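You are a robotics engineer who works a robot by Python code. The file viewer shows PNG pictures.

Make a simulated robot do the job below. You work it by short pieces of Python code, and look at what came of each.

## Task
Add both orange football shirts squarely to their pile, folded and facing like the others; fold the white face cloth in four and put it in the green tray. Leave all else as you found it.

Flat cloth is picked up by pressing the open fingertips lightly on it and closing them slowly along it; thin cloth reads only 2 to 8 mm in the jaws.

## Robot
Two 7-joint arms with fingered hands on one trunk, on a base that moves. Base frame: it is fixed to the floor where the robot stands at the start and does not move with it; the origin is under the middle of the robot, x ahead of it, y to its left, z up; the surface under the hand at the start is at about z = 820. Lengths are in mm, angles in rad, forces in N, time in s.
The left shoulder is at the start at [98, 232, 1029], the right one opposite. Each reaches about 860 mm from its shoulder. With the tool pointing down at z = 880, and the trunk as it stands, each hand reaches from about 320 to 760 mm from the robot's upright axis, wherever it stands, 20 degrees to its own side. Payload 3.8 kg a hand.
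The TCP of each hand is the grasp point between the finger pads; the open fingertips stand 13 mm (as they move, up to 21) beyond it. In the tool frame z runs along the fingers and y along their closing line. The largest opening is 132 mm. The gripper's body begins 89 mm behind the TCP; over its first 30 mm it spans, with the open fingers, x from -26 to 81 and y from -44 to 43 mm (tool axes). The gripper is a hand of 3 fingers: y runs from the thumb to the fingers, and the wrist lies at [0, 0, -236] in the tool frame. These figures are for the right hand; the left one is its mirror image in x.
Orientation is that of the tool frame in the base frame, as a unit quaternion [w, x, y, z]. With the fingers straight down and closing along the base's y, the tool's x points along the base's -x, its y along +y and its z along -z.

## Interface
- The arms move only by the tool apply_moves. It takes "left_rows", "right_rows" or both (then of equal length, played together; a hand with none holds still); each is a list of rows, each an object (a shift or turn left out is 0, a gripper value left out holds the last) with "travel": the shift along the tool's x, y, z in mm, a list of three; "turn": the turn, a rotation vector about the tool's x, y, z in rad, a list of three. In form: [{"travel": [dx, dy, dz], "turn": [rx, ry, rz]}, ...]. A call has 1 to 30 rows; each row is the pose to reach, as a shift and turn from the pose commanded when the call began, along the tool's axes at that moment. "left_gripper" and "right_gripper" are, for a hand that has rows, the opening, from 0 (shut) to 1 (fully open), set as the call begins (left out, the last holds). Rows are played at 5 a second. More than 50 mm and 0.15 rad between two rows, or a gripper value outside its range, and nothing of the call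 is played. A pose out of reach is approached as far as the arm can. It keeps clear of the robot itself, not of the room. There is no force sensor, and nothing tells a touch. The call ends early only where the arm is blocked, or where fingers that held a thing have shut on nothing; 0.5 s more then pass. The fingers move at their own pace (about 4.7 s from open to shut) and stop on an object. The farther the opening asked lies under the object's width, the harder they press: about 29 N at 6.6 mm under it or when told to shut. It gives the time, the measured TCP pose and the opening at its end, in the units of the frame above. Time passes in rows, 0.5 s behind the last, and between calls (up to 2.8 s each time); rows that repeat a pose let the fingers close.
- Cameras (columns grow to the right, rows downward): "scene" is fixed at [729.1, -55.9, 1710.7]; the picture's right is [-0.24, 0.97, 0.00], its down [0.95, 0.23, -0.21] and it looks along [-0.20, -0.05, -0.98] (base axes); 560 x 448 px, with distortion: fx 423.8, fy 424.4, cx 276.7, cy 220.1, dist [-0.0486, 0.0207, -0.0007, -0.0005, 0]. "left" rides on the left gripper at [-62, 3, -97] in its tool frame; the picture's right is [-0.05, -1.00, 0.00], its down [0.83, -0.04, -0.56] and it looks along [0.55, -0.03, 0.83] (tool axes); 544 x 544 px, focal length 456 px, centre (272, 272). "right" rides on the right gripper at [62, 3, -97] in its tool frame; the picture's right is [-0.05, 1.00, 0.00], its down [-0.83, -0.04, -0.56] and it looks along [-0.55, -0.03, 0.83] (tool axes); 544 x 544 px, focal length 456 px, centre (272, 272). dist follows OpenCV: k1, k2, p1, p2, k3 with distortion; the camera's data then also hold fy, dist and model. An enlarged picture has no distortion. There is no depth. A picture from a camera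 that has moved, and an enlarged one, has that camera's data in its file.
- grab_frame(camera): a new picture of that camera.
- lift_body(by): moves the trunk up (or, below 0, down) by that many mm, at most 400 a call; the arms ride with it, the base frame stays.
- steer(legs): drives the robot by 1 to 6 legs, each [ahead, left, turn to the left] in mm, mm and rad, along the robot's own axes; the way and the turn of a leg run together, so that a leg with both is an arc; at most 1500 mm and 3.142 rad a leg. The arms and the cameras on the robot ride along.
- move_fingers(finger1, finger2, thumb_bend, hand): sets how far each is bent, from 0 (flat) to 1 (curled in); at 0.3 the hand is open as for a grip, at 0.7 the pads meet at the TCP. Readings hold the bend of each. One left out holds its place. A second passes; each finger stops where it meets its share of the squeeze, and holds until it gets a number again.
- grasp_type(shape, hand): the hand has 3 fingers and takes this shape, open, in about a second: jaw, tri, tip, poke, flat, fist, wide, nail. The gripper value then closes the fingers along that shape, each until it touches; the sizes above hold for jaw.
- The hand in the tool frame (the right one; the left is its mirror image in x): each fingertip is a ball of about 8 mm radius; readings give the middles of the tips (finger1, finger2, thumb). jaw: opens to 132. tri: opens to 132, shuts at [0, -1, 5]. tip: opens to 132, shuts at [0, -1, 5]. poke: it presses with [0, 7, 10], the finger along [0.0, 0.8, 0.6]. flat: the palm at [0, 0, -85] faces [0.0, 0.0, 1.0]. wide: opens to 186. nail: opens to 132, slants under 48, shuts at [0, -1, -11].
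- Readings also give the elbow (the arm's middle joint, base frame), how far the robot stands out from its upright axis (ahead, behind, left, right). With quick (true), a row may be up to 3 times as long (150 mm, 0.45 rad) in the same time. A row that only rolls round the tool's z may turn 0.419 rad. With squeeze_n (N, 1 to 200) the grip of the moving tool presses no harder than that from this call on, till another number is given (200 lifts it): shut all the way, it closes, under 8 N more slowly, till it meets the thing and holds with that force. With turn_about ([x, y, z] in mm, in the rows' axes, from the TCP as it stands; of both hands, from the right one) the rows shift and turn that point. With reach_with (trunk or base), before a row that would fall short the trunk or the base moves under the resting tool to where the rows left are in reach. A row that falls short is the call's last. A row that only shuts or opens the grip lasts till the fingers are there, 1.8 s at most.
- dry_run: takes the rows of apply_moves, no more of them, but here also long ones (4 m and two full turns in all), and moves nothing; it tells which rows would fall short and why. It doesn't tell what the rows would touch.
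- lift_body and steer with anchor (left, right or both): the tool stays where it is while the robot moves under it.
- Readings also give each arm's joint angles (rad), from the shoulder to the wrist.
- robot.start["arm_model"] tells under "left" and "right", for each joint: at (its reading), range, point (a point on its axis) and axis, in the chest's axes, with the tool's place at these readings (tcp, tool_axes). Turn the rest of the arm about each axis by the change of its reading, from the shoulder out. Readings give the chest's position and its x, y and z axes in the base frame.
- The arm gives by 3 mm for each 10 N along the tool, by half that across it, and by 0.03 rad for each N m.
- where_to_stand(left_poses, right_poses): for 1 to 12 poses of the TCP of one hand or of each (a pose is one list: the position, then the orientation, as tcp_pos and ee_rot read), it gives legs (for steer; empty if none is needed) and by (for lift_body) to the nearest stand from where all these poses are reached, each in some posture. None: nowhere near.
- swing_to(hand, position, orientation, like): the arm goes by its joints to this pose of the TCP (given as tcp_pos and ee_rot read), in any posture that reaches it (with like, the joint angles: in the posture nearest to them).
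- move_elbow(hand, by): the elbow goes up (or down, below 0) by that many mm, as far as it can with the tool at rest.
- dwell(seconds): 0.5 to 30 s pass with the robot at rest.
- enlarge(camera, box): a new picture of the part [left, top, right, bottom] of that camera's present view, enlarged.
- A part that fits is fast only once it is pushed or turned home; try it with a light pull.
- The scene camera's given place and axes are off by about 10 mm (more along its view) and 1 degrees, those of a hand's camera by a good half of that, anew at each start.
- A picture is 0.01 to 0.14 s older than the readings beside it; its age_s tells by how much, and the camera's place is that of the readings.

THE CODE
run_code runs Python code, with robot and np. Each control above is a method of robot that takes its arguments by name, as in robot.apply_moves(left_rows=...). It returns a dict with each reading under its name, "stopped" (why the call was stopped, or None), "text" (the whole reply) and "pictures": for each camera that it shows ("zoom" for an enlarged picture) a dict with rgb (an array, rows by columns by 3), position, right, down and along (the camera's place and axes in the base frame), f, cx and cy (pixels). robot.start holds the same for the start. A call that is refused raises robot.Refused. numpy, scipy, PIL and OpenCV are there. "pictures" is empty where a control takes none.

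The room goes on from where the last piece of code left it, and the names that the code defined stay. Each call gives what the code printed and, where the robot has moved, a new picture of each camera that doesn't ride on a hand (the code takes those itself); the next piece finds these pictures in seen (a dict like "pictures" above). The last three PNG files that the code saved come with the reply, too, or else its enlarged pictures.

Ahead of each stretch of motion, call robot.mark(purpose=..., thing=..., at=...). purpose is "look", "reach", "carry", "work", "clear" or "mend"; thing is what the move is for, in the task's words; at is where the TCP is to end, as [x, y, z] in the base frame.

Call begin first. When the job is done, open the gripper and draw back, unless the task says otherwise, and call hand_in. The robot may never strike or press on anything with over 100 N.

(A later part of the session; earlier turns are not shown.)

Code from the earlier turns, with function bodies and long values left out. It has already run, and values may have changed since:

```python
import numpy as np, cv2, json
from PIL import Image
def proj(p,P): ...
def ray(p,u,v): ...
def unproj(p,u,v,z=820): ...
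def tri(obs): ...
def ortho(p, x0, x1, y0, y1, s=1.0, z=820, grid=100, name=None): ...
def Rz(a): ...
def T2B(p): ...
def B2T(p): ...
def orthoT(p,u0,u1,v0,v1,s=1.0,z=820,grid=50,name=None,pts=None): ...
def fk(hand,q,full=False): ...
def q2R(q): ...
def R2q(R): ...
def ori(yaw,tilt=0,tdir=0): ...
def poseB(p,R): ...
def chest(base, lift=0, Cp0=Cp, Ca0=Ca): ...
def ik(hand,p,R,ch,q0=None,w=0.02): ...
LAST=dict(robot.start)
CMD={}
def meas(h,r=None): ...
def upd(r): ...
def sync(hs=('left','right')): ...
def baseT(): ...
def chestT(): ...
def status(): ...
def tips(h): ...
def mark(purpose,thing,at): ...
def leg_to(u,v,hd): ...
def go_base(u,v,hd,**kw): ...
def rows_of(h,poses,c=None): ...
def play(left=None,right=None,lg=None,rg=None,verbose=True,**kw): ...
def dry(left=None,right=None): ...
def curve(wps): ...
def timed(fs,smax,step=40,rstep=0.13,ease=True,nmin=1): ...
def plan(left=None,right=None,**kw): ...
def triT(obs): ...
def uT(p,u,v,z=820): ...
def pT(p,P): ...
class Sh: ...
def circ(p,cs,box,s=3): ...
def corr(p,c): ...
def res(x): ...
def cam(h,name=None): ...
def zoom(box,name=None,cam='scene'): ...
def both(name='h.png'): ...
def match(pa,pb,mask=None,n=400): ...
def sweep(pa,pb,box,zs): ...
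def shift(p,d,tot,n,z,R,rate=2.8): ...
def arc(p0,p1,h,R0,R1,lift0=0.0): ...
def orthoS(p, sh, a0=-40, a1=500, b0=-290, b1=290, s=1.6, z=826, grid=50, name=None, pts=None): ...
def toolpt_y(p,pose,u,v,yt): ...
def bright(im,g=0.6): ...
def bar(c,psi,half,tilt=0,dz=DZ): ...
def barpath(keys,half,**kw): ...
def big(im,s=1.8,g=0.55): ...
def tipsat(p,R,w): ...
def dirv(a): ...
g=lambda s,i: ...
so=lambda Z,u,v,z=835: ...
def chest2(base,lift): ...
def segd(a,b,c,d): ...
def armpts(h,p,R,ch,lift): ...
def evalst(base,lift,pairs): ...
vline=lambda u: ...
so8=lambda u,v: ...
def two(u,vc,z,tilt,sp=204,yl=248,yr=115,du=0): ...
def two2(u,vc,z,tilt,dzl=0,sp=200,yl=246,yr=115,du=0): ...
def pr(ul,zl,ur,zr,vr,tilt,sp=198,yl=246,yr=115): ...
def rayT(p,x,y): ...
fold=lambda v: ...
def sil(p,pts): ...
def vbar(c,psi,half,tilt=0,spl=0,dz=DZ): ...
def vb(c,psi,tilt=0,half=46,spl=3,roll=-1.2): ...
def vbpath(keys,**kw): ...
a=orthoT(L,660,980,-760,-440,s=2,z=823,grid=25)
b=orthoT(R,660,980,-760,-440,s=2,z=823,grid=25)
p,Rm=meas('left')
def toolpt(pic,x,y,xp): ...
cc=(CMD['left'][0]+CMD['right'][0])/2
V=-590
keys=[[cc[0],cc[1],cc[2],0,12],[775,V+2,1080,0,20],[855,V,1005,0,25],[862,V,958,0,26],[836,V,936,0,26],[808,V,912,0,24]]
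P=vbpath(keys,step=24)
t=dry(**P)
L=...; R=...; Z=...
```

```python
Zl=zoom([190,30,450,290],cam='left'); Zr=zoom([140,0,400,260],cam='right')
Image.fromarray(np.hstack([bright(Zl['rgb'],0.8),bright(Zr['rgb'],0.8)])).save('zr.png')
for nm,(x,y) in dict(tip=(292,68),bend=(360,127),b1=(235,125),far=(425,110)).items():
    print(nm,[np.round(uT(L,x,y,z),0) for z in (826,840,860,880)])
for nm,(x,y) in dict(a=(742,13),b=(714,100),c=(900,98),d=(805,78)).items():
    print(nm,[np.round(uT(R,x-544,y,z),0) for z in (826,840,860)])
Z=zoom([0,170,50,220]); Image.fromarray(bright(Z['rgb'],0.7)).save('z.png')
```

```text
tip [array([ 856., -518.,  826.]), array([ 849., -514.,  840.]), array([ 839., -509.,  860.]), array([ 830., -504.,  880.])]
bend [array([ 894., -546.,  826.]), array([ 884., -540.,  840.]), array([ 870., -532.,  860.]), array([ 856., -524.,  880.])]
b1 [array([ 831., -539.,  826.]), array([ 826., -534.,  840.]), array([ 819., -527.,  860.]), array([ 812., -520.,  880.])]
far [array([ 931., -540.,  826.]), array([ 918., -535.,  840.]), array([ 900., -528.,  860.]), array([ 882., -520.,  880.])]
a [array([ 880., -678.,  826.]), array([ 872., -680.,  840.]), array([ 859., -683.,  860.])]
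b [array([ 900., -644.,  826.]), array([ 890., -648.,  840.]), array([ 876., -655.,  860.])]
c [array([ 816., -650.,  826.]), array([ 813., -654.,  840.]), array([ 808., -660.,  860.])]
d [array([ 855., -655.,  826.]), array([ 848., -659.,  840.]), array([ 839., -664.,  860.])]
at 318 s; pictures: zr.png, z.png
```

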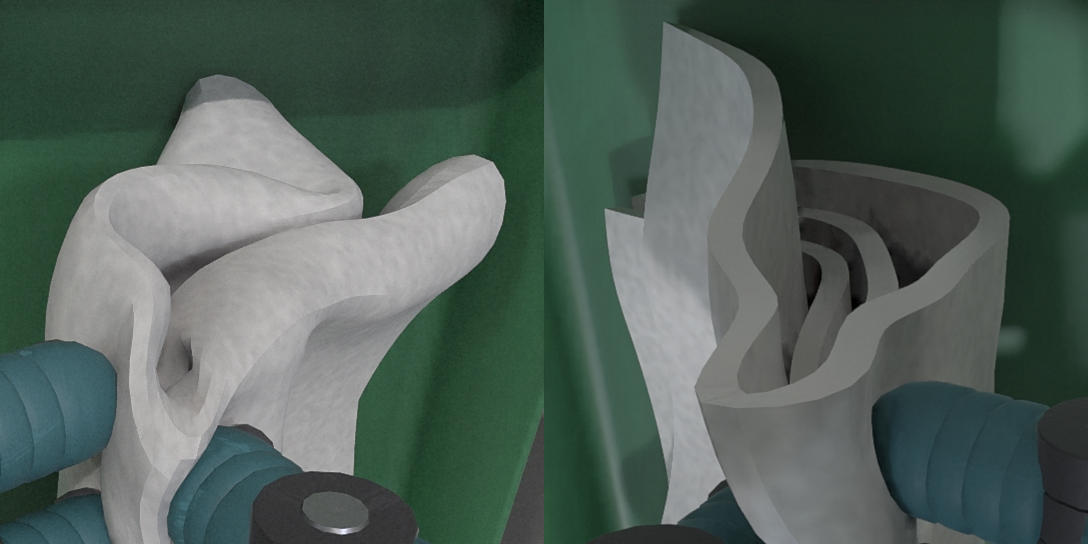

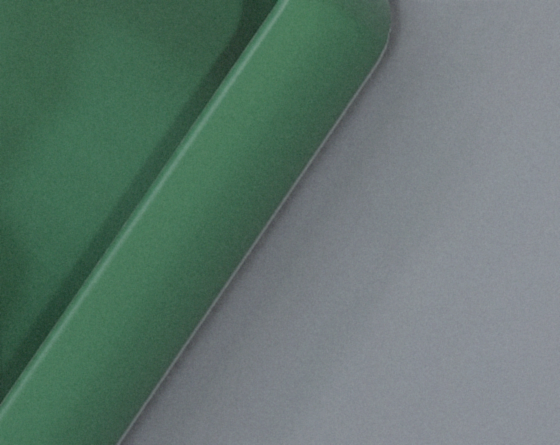

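```python
keys=[[808,V,912,0,24],[785,V,920,0,24],[758,V,920,0,24]]
P=vbpath(keys,step=14)
play(**P)
L,R=both('h.png')
Zl=zoom([190,30,490,330],cam='left'); Zr=zoom([90,0,390,300],cam='right')
Image.fromarray(np.hstack([bright(Zl['rgb'],0.8),bright(Zr['rgb'],0.8)])).save('zr.png')
```

```text
t 319.7 stopped None base [ 176.99 -555.83    0.01] chest [ 174.44 -555.94 1171.  ]
left [ 757.84 -544.86  924.6 ] err [-0.16 -0.36  0.1 ] rot err [-0.02  0.08 -0.11] w 6.1 bend [0.68, 0.7, 0.69] q [ 1.77  0.6  -1.52  1.47 -1.85  1.18  1.31]
right [ 757.66 -635.1   919.6 ] err [-0.34  0.4  -0.4 ] rot err [ 0.22  0.1  -0.1 ] w 7.9 bend [0.71, 0.71, 0.65] q [ 1.53  0.78 -1.26  1.62  1.15 -1.31 -1.93]
at 320 s; pictures: scene, h.png, zr.png
```

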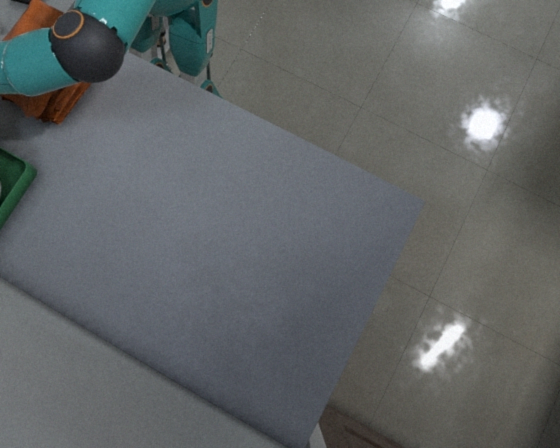

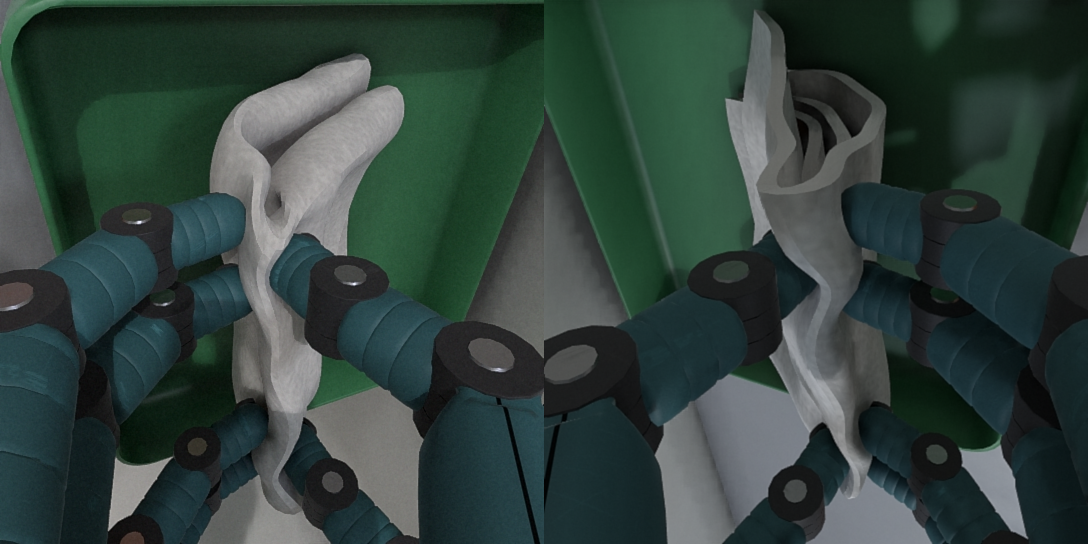

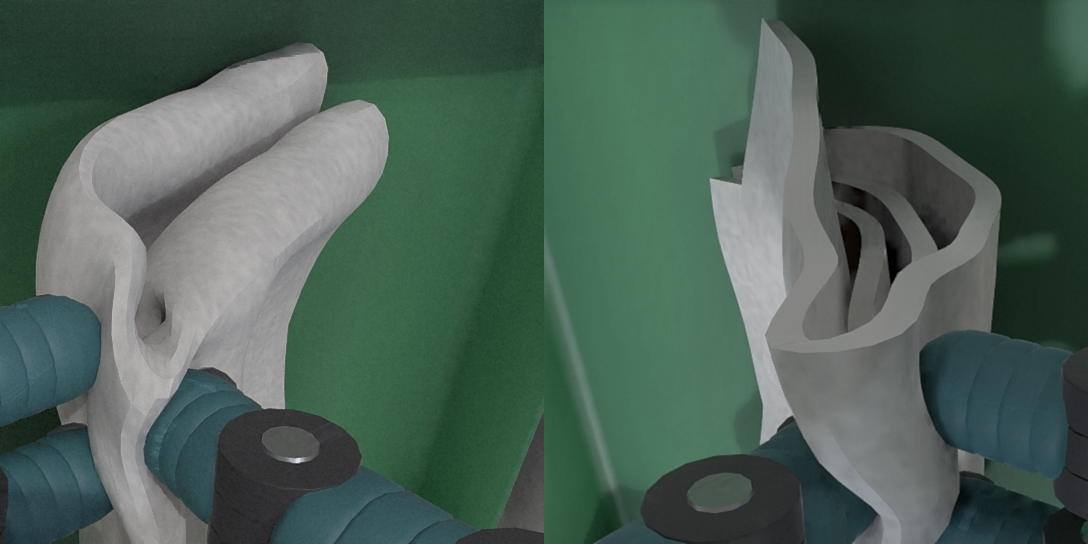

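```python
keys=[[758,V,920,0,24],[754,V,898,0,29],[758,V,878,0,27],[766,V,866,0,22]]
P=vbpath(keys,step=12)
def rimclear(p,R,w=8):
    e=(w-8)/2; pts=[(np.array([0,12+e,5]),8),(np.array([0,28+e,-16]),10),(np.array([0,34+e,-31]),10),(np.array([0,39+e,-46]),11.5),(np.array([0,38+e*0.7,-68]),12)]
    out=[]
    for q,r in pts:
        X=p+R@q; du=X[0]-706; dz=X[2]-868
        out.append((np.hypot(du,dz) if (du>0 and dz>0) else du if dz<=0 else (dz if X[0]>700 else np.hypot(X[0]-700,dz)))-r)
    return round(min(out),1)
print([rimclear(*w) for w in P['right']])
print([rimclear(*vb([u,V,z],0,tl)[1],w) for u,z,tl,w in[(770,853,12,8),(770,853,12,28),(772,853,14,30)]])
play(**P)
L,R=both('h.png')
Zl=zoom([190,30,544,384],cam='left'); Zr=zoom([30,0,390,360],cam='right')
Image.fromarray(np.hstack([bright(Zl['rgb'],0.8),bright(Zr['rgb'],0.8)])).save('zr.png')
```

```text
[np.float64(44.8), np.float64(35.3), np.float64(24.2), np.float64(16.3), np.float64(13.0), np.float64(11.4), np.float64(12.8)]
[np.float64(16.4), np.float64(6.6), np.float64(6.1)]
t 321.7 stopped None base [ 176.99 -555.83    0.01] chest [ 173.09 -556.27 1171.5 ]
left [ 765.48 -545.35  870.5 ] err [-0.52 -0.85  0.  ] rot err [-0.1  -0.03 -0.46] w 6.1 bend [0.68, 0.7, 0.69] q [ 1.69  0.53 -1.56  1.35 -1.85  1.1   1.26]
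right [ 765.82 -634.34  866.4 ] err [-0.18  1.16  0.4 ] rot err [ 0.1  -0.17 -0.2 ] w 7.6 bend [0.71, 0.71, 0.65] q [ 1.47  0.71 -1.3   1.5   1.11 -1.23 -1.98]
at 322 s; pictures: scene, h.png, zr.png
```

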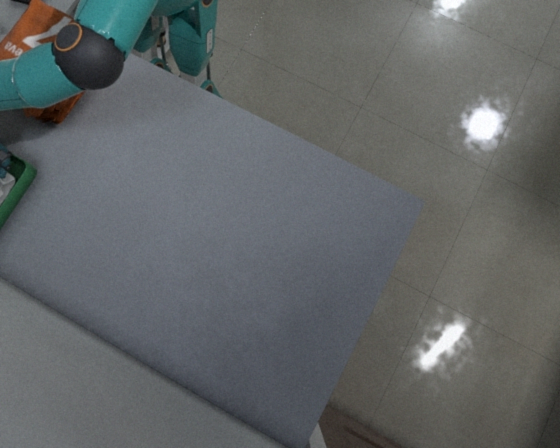

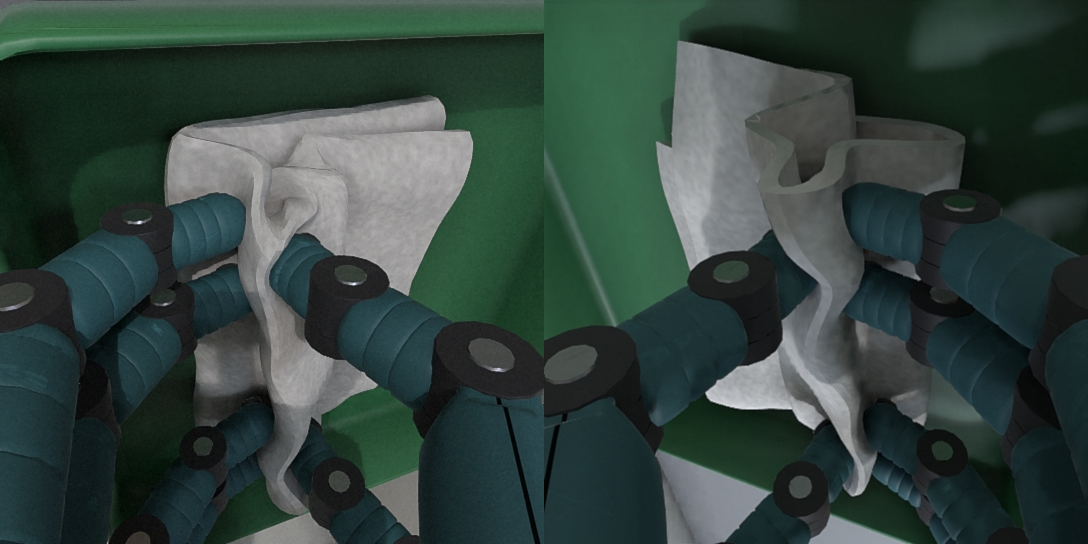

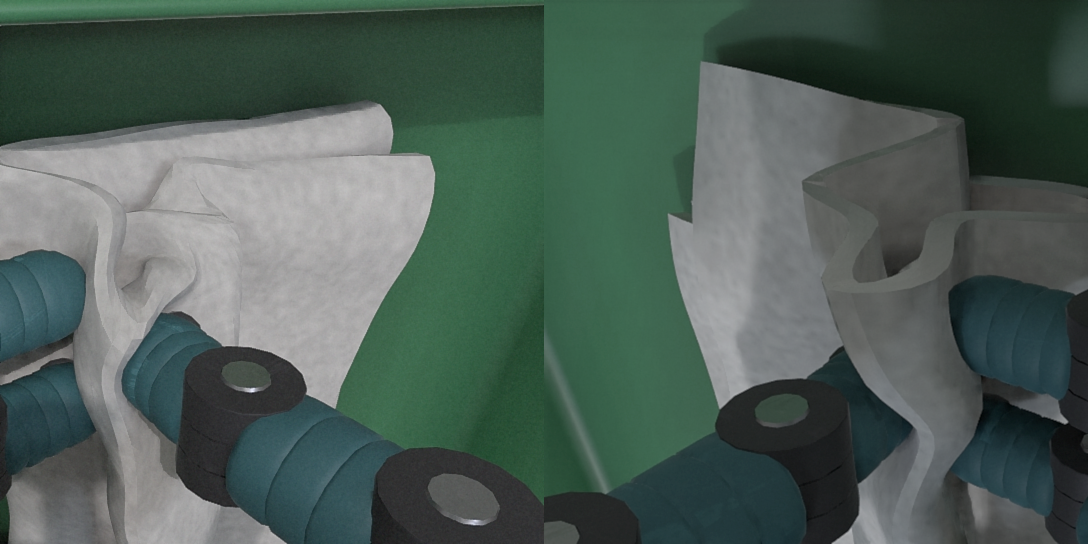

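```python
V=-591
keys=[[766,-590,866,0,22],[772,V,925,0,24],[815,V,978,0,26],[878,V,985,0,27],[888,V,964,0,28],[862,V,951,0,28],[836,V,937,0,28],[812,V,916,0,27]]
P=vbpath(keys,step=20)
t=dry(**P)
print([rimclear(*vb([u,V,z],0,tl)[1],w) for u,z,tl,w in[(768,854,12,28),(765,856,8,26),(762,858,5,26)]])
if 'every row is in reach' in t:
    mark('mend','white face cloth',[770,V,854])
    play(**P)
    L,R=both('h.png')
    Zl=zoom([190,30,490,330],cam='left'); Zr=zoom([90,0,390,300],cam='right')
    Image.fromarray(np.hstack([bright(Zl['rgb'],0.8),bright(Zr['rgb'],0.8)])).save('zr.png')
```

```text
every row is in reach
left fingertips at the last pose, as now bent (base frame): [[652.0, -710.0, 911.0], [650.0, -735.0, 913.0], [667.0, -726.0, 922.0]]
right fingertips at the last pose, as now bent (base frame): [[632.0, -822.0, 910.0], [637.0, -799.0, 911.0], [650.0, -815.0, 921.0]]
[np.float64(5.3), np.float64(8.6), np.float64(8.4)]
t 325.7 stopped None base [ 176.99 -555.83    0.01] chest [ 173.52 -556.37 1171.5 ]
left [ 811.7  -546.15  920.  ] err [-0.3  -0.65 -0.5 ] rot err [-0.2  -0.21 -0.24] w 6.1 bend [0.68, 0.7, 0.69] q [ 1.76  0.52 -1.55  1.23 -1.83  1.08  1.18]
right [ 811.94 -635.57  915.6 ] err [-0.06  0.93 -0.4 ] rot err [ 0.28 -0.07 -0.07] w 7.6 bend [0.71, 0.71, 0.65] q [ 1.54  0.7  -1.28  1.4   1.13 -1.22 -2.05]
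at 326 s; pictures: scene, h.png, zr.png
```

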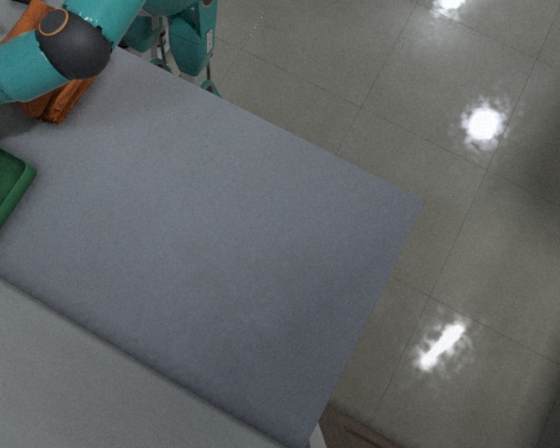

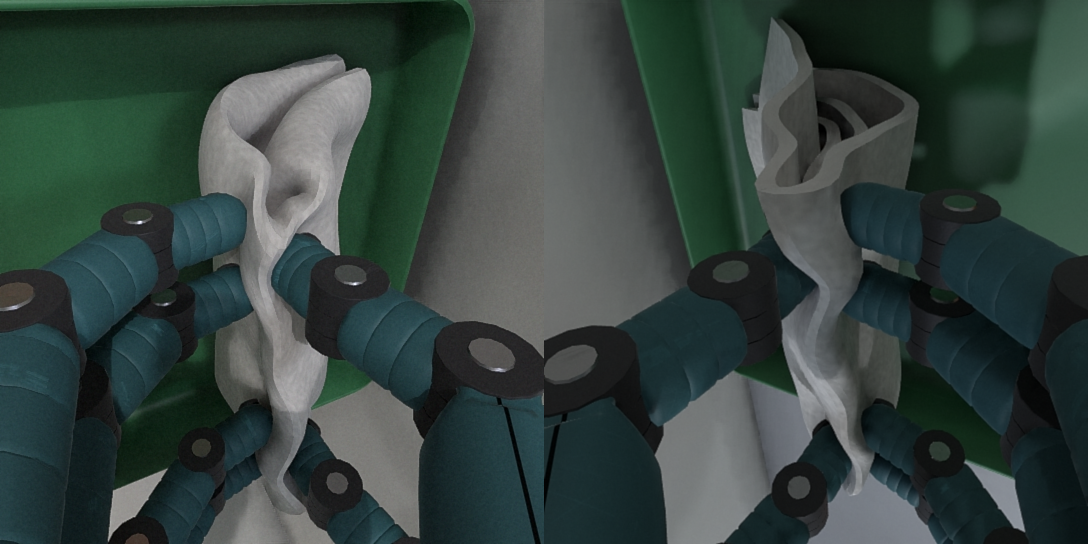

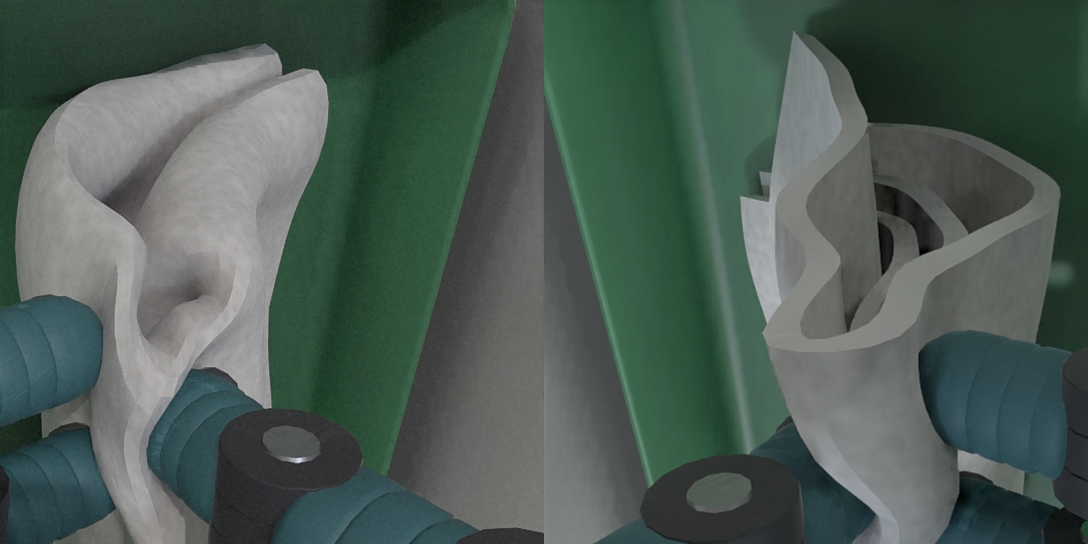

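```python
for nm,(x,y,z) in dict(near=(343,58,828),far=(367,72,836)).items(): print(nm,np.round(uT(L,x,y,z),0))
for nm,(x,y,z) in dict(a=(772,18,826),b=(742,108,830),c=(753,95,826)).items(): print(nm,np.round(uT(R,x-544,y,z),0))
```

```text
near [ 893. -518.  828.]
far [ 901. -522.  836.]
a [ 881. -676.  826.]
b [ 899. -640.  830.]
c [ 894. -645.  826.]
at 326 s; pictures: none, as the robot has not moved
```

```python
keys=[[812,V,916,0,27],[788,V,894,0,22],[772,V,872,0,15],[765,V,855,0,9]]
P=vbpath(keys,step=14,rstep=0.1)
print([rimclear(*w) for w in P['right']])
mark('carry','white face cloth',[765,V,855])
play(**P)
L,R=both('h.png')
```

```text
[np.float64(72.9), np.float64(64.4), np.float64(53.3), np.float64(42.6), np.float64(32.5), np.float64(23.2), np.float64(17.0), np.float64(14.8)]
t 327.8 stopped None base [ 176.99 -555.83    0.01] chest [ 173.18 -556.25 1171.6 ]
left [ 764.53 -546.51  860.4 ] err [-0.47 -1.01  0.9 ] rot err [-0.09 -0.27 -0.42] w 6.1 bend [0.68, 0.7, 0.69] q [ 1.67  0.43 -1.5   1.04 -1.59  1.22  0.96]
right [ 764.57 -635.57  855.5 ] err [-0.43  0.93  0.5 ] rot err [0.07 0.   0.01] w 7.6 bend [0.71, 0.71, 0.66] q [ 1.49  0.61 -1.26  1.22  1.36 -1.33 -2.21]
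at 328 s; pictures: scene, h.png
```

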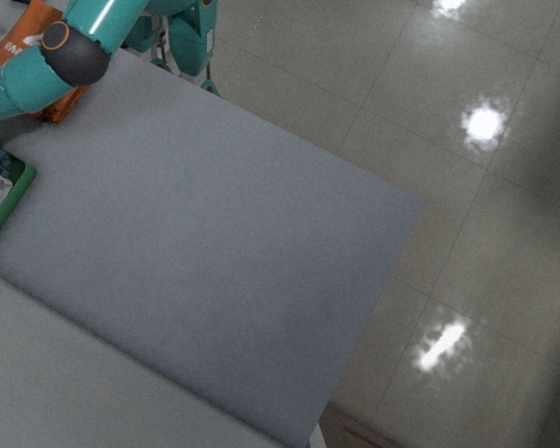

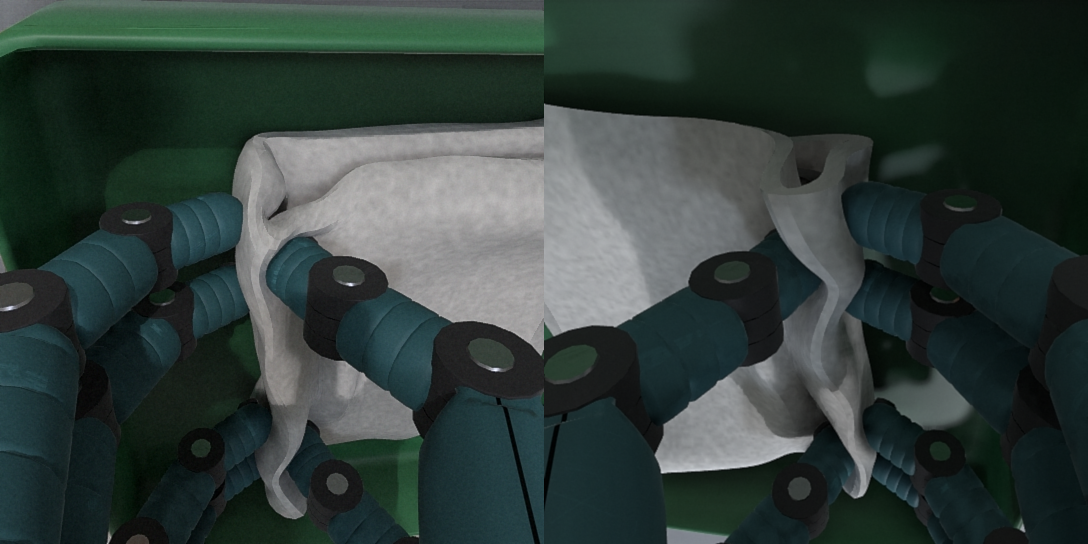

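```python
k1=[[759,V,855,0,6],[754,V,856,0,3]]
k2=[[756,V,856,0,3],[759,V,858,0,3],[762,V,862,0,3],[762,V,869,0,4],[758,V,880,0,5],[750,V,896,0,7],[745,V,920,0,9],[748,V,950,0,12],[755,V,980,0,14],[760,V,1003,0,15],[762,V,1012,0,15]]
ws=[13,18,23,27,28,28,28,28,28,28,28]
print([rimclear(*vb(k[:3],0,k[4])[1]) for k in k1],[rimclear(*vb(k[:3],0,k[4])[1],w) for k,w in zip(k2,ws)])
W1=[vb(k[:3],0,k[4],half=45.5) for k in k1]; W2=[vb(k[:3],0,k[4],half=45.5) for k in k2]
t=dry(left=[w[0] for w in W1+W2],right=[w[1] for w in W1+W2])
if 'every row is in reach' in t:
    play(left=[w[0] for w in W1],right=[w[1] for w in W1])
    mark('clear','white face cloth',k2[-1][:3])
    play(left=[w[0] for w in W2],right=[w[1] for w in W2],lg=28,rg=28)
    L,R=both('h.png')
    a=orthoT(L,660,980,-760,-440,s=2,z=835,grid=25); b=orthoT(R,660,980,-760,-440,s=2,z=835,grid=25)
    Image.fromarray(bright(np.hstack([a,b]),0.8)).save('o.png')
```

```text
[np.float64(12.3), np.float64(9.8)] [np.float64(9.3), np.float64(10.1), np.float64(11.9), np.float64(13.3), np.float64(18.6), np.float64(22.7), np.float64(39.6), np.float64(68.0), np.float64(98.2), np.float64(121.4), np.float64(130.6)]
every row is in reach
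left fingertips at the last pose, as now bent (base frame): [[602.0, -698.0, 1008.0], [599.0, -722.0, 1010.0], [617.0, -714.0, 1016.0]]
right fingertips at the last pose, as now bent (base frame): [[581.0, -810.0, 1006.0], [586.0, -787.0, 1006.0], [601.0, -803.0, 1013.0]]
t 328.6 stopped None base [ 176.99 -555.83    0.01] chest [ 173.4 -556.3 1171.6]
left [ 753.54 -546.22  860.4 ] err [-0.46 -0.72 -0.1 ] rot err [-0.25 -0.31 -0.21] w 6.1 bend [0.68, 0.69, 0.69] q [ 1.67  0.39 -1.47  0.95 -1.5   1.3   0.87]
right [ 753.85 -635.53  856.  ] err [-0.15  0.97  0.  ] rot err [ 0.01 -0.12 -0.15] w 7.6 bend [0.71, 0.71, 0.65] q [ 1.5   0.58 -1.24  1.14  1.44 -1.41 -2.28]
t 331.3 stopped None base [ 176.99 -555.83    0.01] chest [ 173.62 -556.35 1171.2 ]
left [ 761.33 -546.06 1017.5 ] err [-0.67 -0.56  1.  ] rot err [ 0.03 -0.23 -0.08] w 28.4 bend [0.61, 0.61, 0.62] q [ 1.9   0.58 -1.41  1.25 -1.54  1.38  1.06]
right [ 761.76 -636.67 1012.7 ] err [-0.24 -0.17  0.7 ] rot err [-0.14 -0.09 -0.16] w 28.1 bend [0.61, 0.61, 0.62] q [ 1.69  0.76 -1.16  1.42  1.43 -1.52 -2.12]
at 331 s; pictures: scene, h.png, o.png
```

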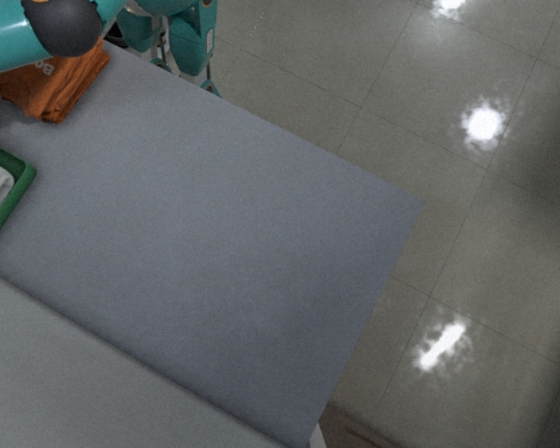

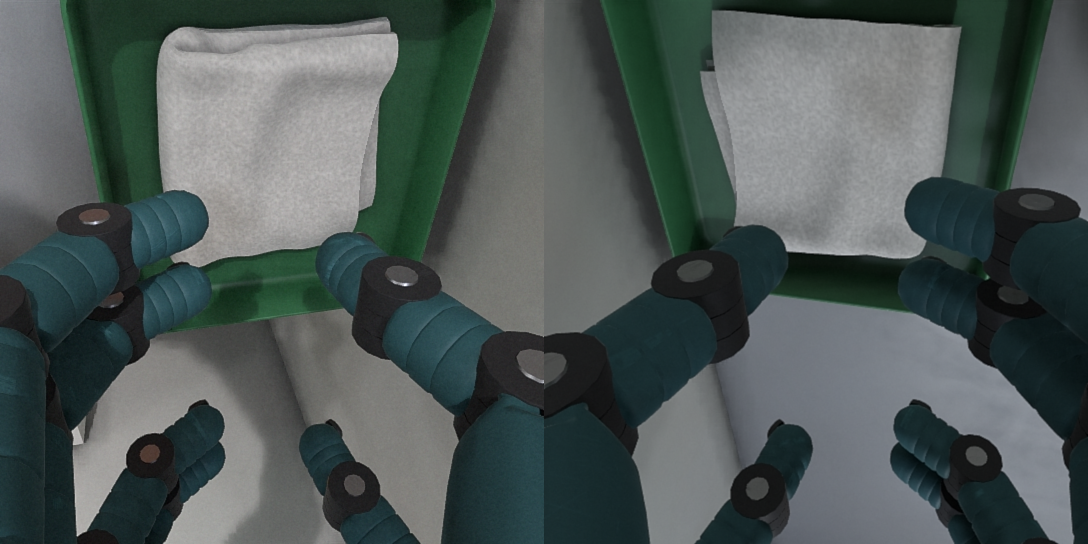

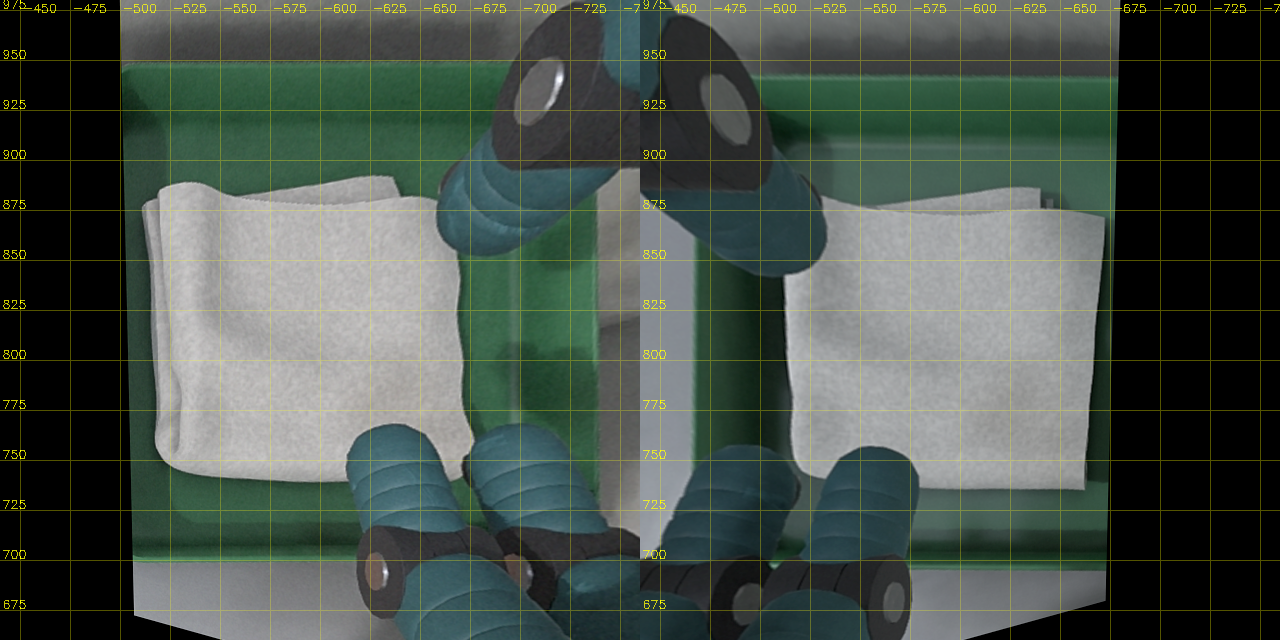

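```python
Zl=zoom([140,0,420,280],cam='left'); Zr=zoom([140,0,430,290],cam='right')
Image.fromarray(np.hstack([bright(Zl['rgb'],0.9),bright(Zr['rgb'],0.9)])).save('zr.png')
wl=(np.array([520,-455,1135.]),ori(180,5,0)); wr=(np.array([520,-725,1130.]),ori(180,5,0))
ml=(np.array([680,-515,1100.]),ori(180,12,0)); mr=(np.array([680,-665,1095.]),ori(180,12,0))
P=plan(left=[ml,wl],right=[mr,wr],step=35)
t=dry(**P)
if 'every row is in reach' in t:
    mark('clear','white face cloth',wr[0])
    play(lg=90,rg=90,**P)
    L,R=both('h.png')
    Z=zoom([0,5,130,135]); Image.fromarray(bright(Z['rgb'],0.7)).save('z.png')
```

```text
every row is in reach
left fingertips at the last pose, as now bent (base frame): [[378.0, -549.0, 1128.0], [372.0, -572.0, 1128.0], [419.0, -572.0, 1133.0]]
right fingertips at the last pose, as now bent (base frame): [[308.0, -835.0, 1123.0], [314.0, -811.0, 1123.0], [354.0, -834.0, 1128.0]]
t 334.0 stopped None base [ 176.99 -555.83    0.01] chest [ 173.72 -555.91 1171.4 ]
left [ 519.99 -454.38 1134.9 ] err [-0.01  0.62 -0.1 ] rot err [-0.02 -0.23 -0.03] w 86.4 bend [0.43, 0.43, 0.45] q [ 2.08  1.08 -1.21  2.1  -1.12  1.63  1.51]
right [ 519.17 -724.78 1129.6 ] err [-0.83  0.22 -0.4 ] rot err [ 0.12 -0.05 -0.02] w 90.7 bend [0.43, 0.43, 0.43] q [ 1.8   1.24 -0.91  2.19  1.99 -1.8  -1.7 ]
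at 334 s; pictures: scene, zr.png, h.png, z.png
```

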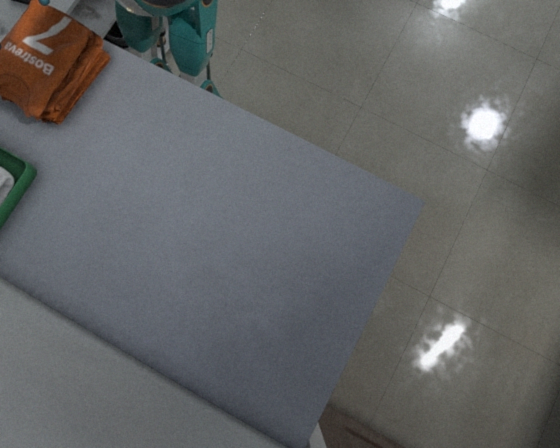

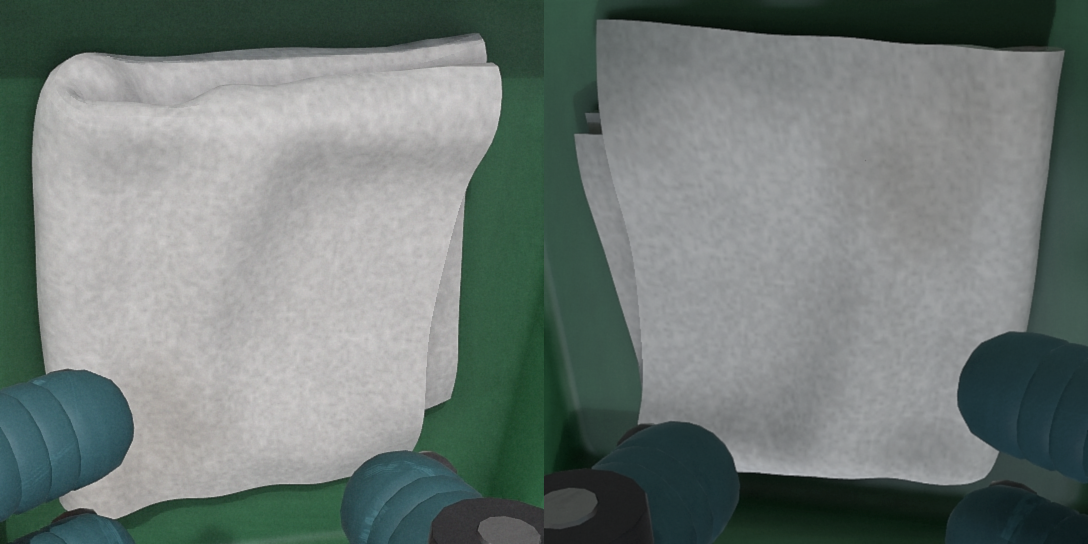

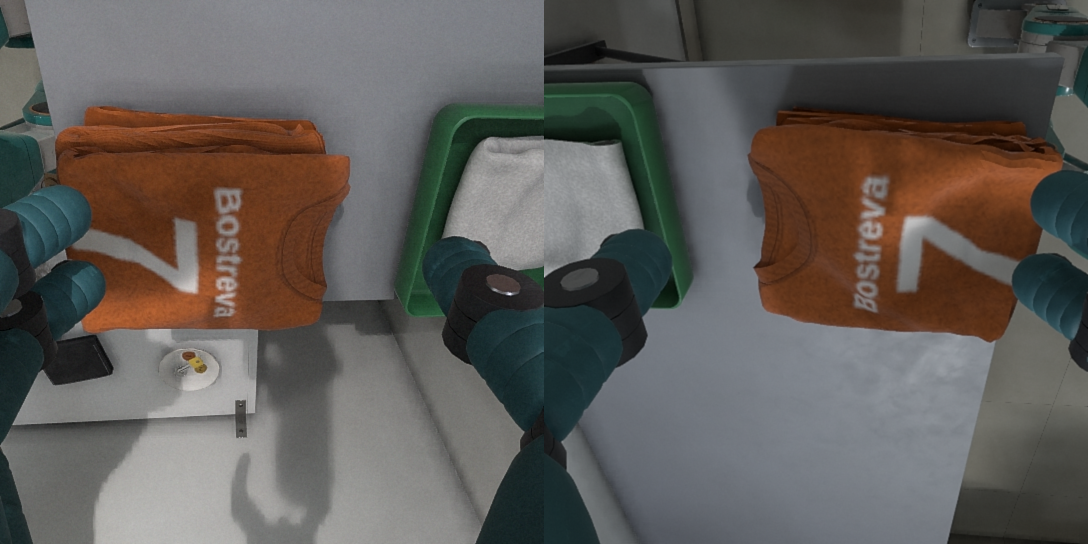

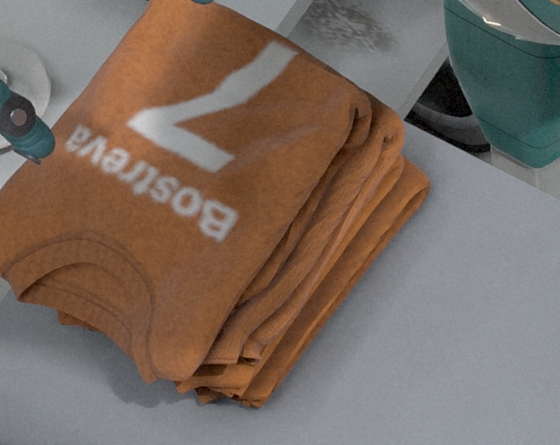

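```python
Zl=zoom([30,60,380,410],cam='left'); Zr=zoom([190,60,540,410],cam='right')
Image.fromarray(np.hstack([bright(Zl['rgb'],0.7),bright(Zr['rgb'],0.7)])).save('zr.png')
a=orthoT(L,340,680,-740,-440,s=2,z=915,grid=25); b=orthoT(R,340,680,-740,-440,s=2,z=915,grid=25)
Image.fromarray(bright(np.hstack([a,b]),0.7)).save('o.png')
print('7 corner a',triT([(L,175,219),(R,900-544,291)]))
print('7 corner b',triT([(L,195,292),(R,905-544,218)]))
print('collar L',triT([(L,349,157),(R,762-544,310)]))
print('collar R',triT([(L,320,322),(R,755-544,132)]))
print('base L',uT(L,88,108,826),uT(L,312,122,826),'base R',uT(R,779-544,111,826),uT(R,1022-544,122,826))
print('tray',uT(Z,0,0,0)*0, [np.round(uT(p,104,254,864),1) for p in [zoom([0,60,120,240])]])
```

```text
7 corner a (array([ 477.86, -554.83,  911.38]), [array([ 6.5, -0.3]), array([5.9, 0.5])])
7 corner b (array([ 484.19, -625.1 ,  912.83]), [array([-1.4,  0.1]), array([-1.7, -0. ])])
collar L (array([ 611.66, -511.6 ,  886.62]), [array([-0.1, -0. ]), array([-0.1,  0. ])])
collar R (array([ 602.16, -683.91,  886.04]), [array([-4.9, -0.6]), array([-6.5,  0.8])])
base L [ 397.79 -494.33  826.  ] [ 590.72 -501.31  826.  ] base R [ 588.22 -684.09  826.  ] [ 383.04 -670.12  826.  ]
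tray [ 0. -0.  0.] [array([ 706.7, -501.4,  864. ])]
at 334 s; pictures: zr.png, o.png
```

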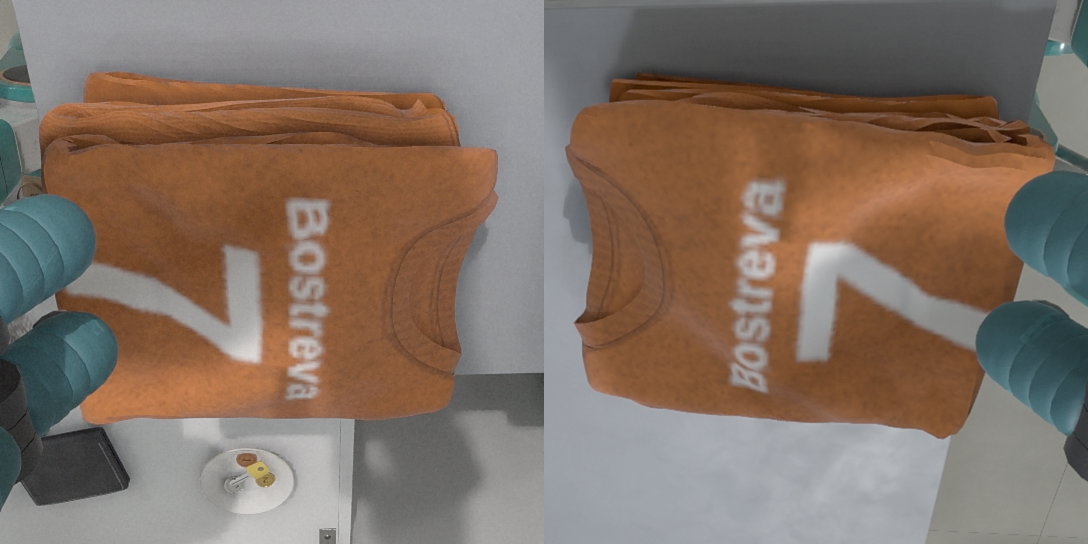

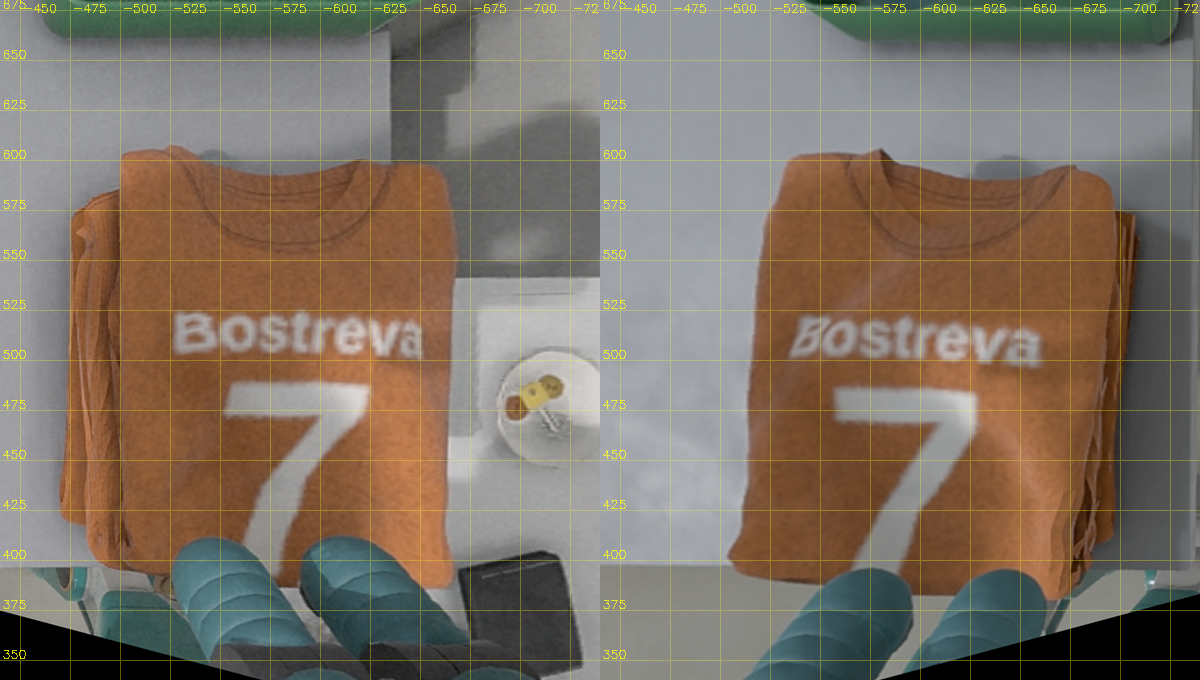

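Request:
hand_in()

```text
Handed in.
```

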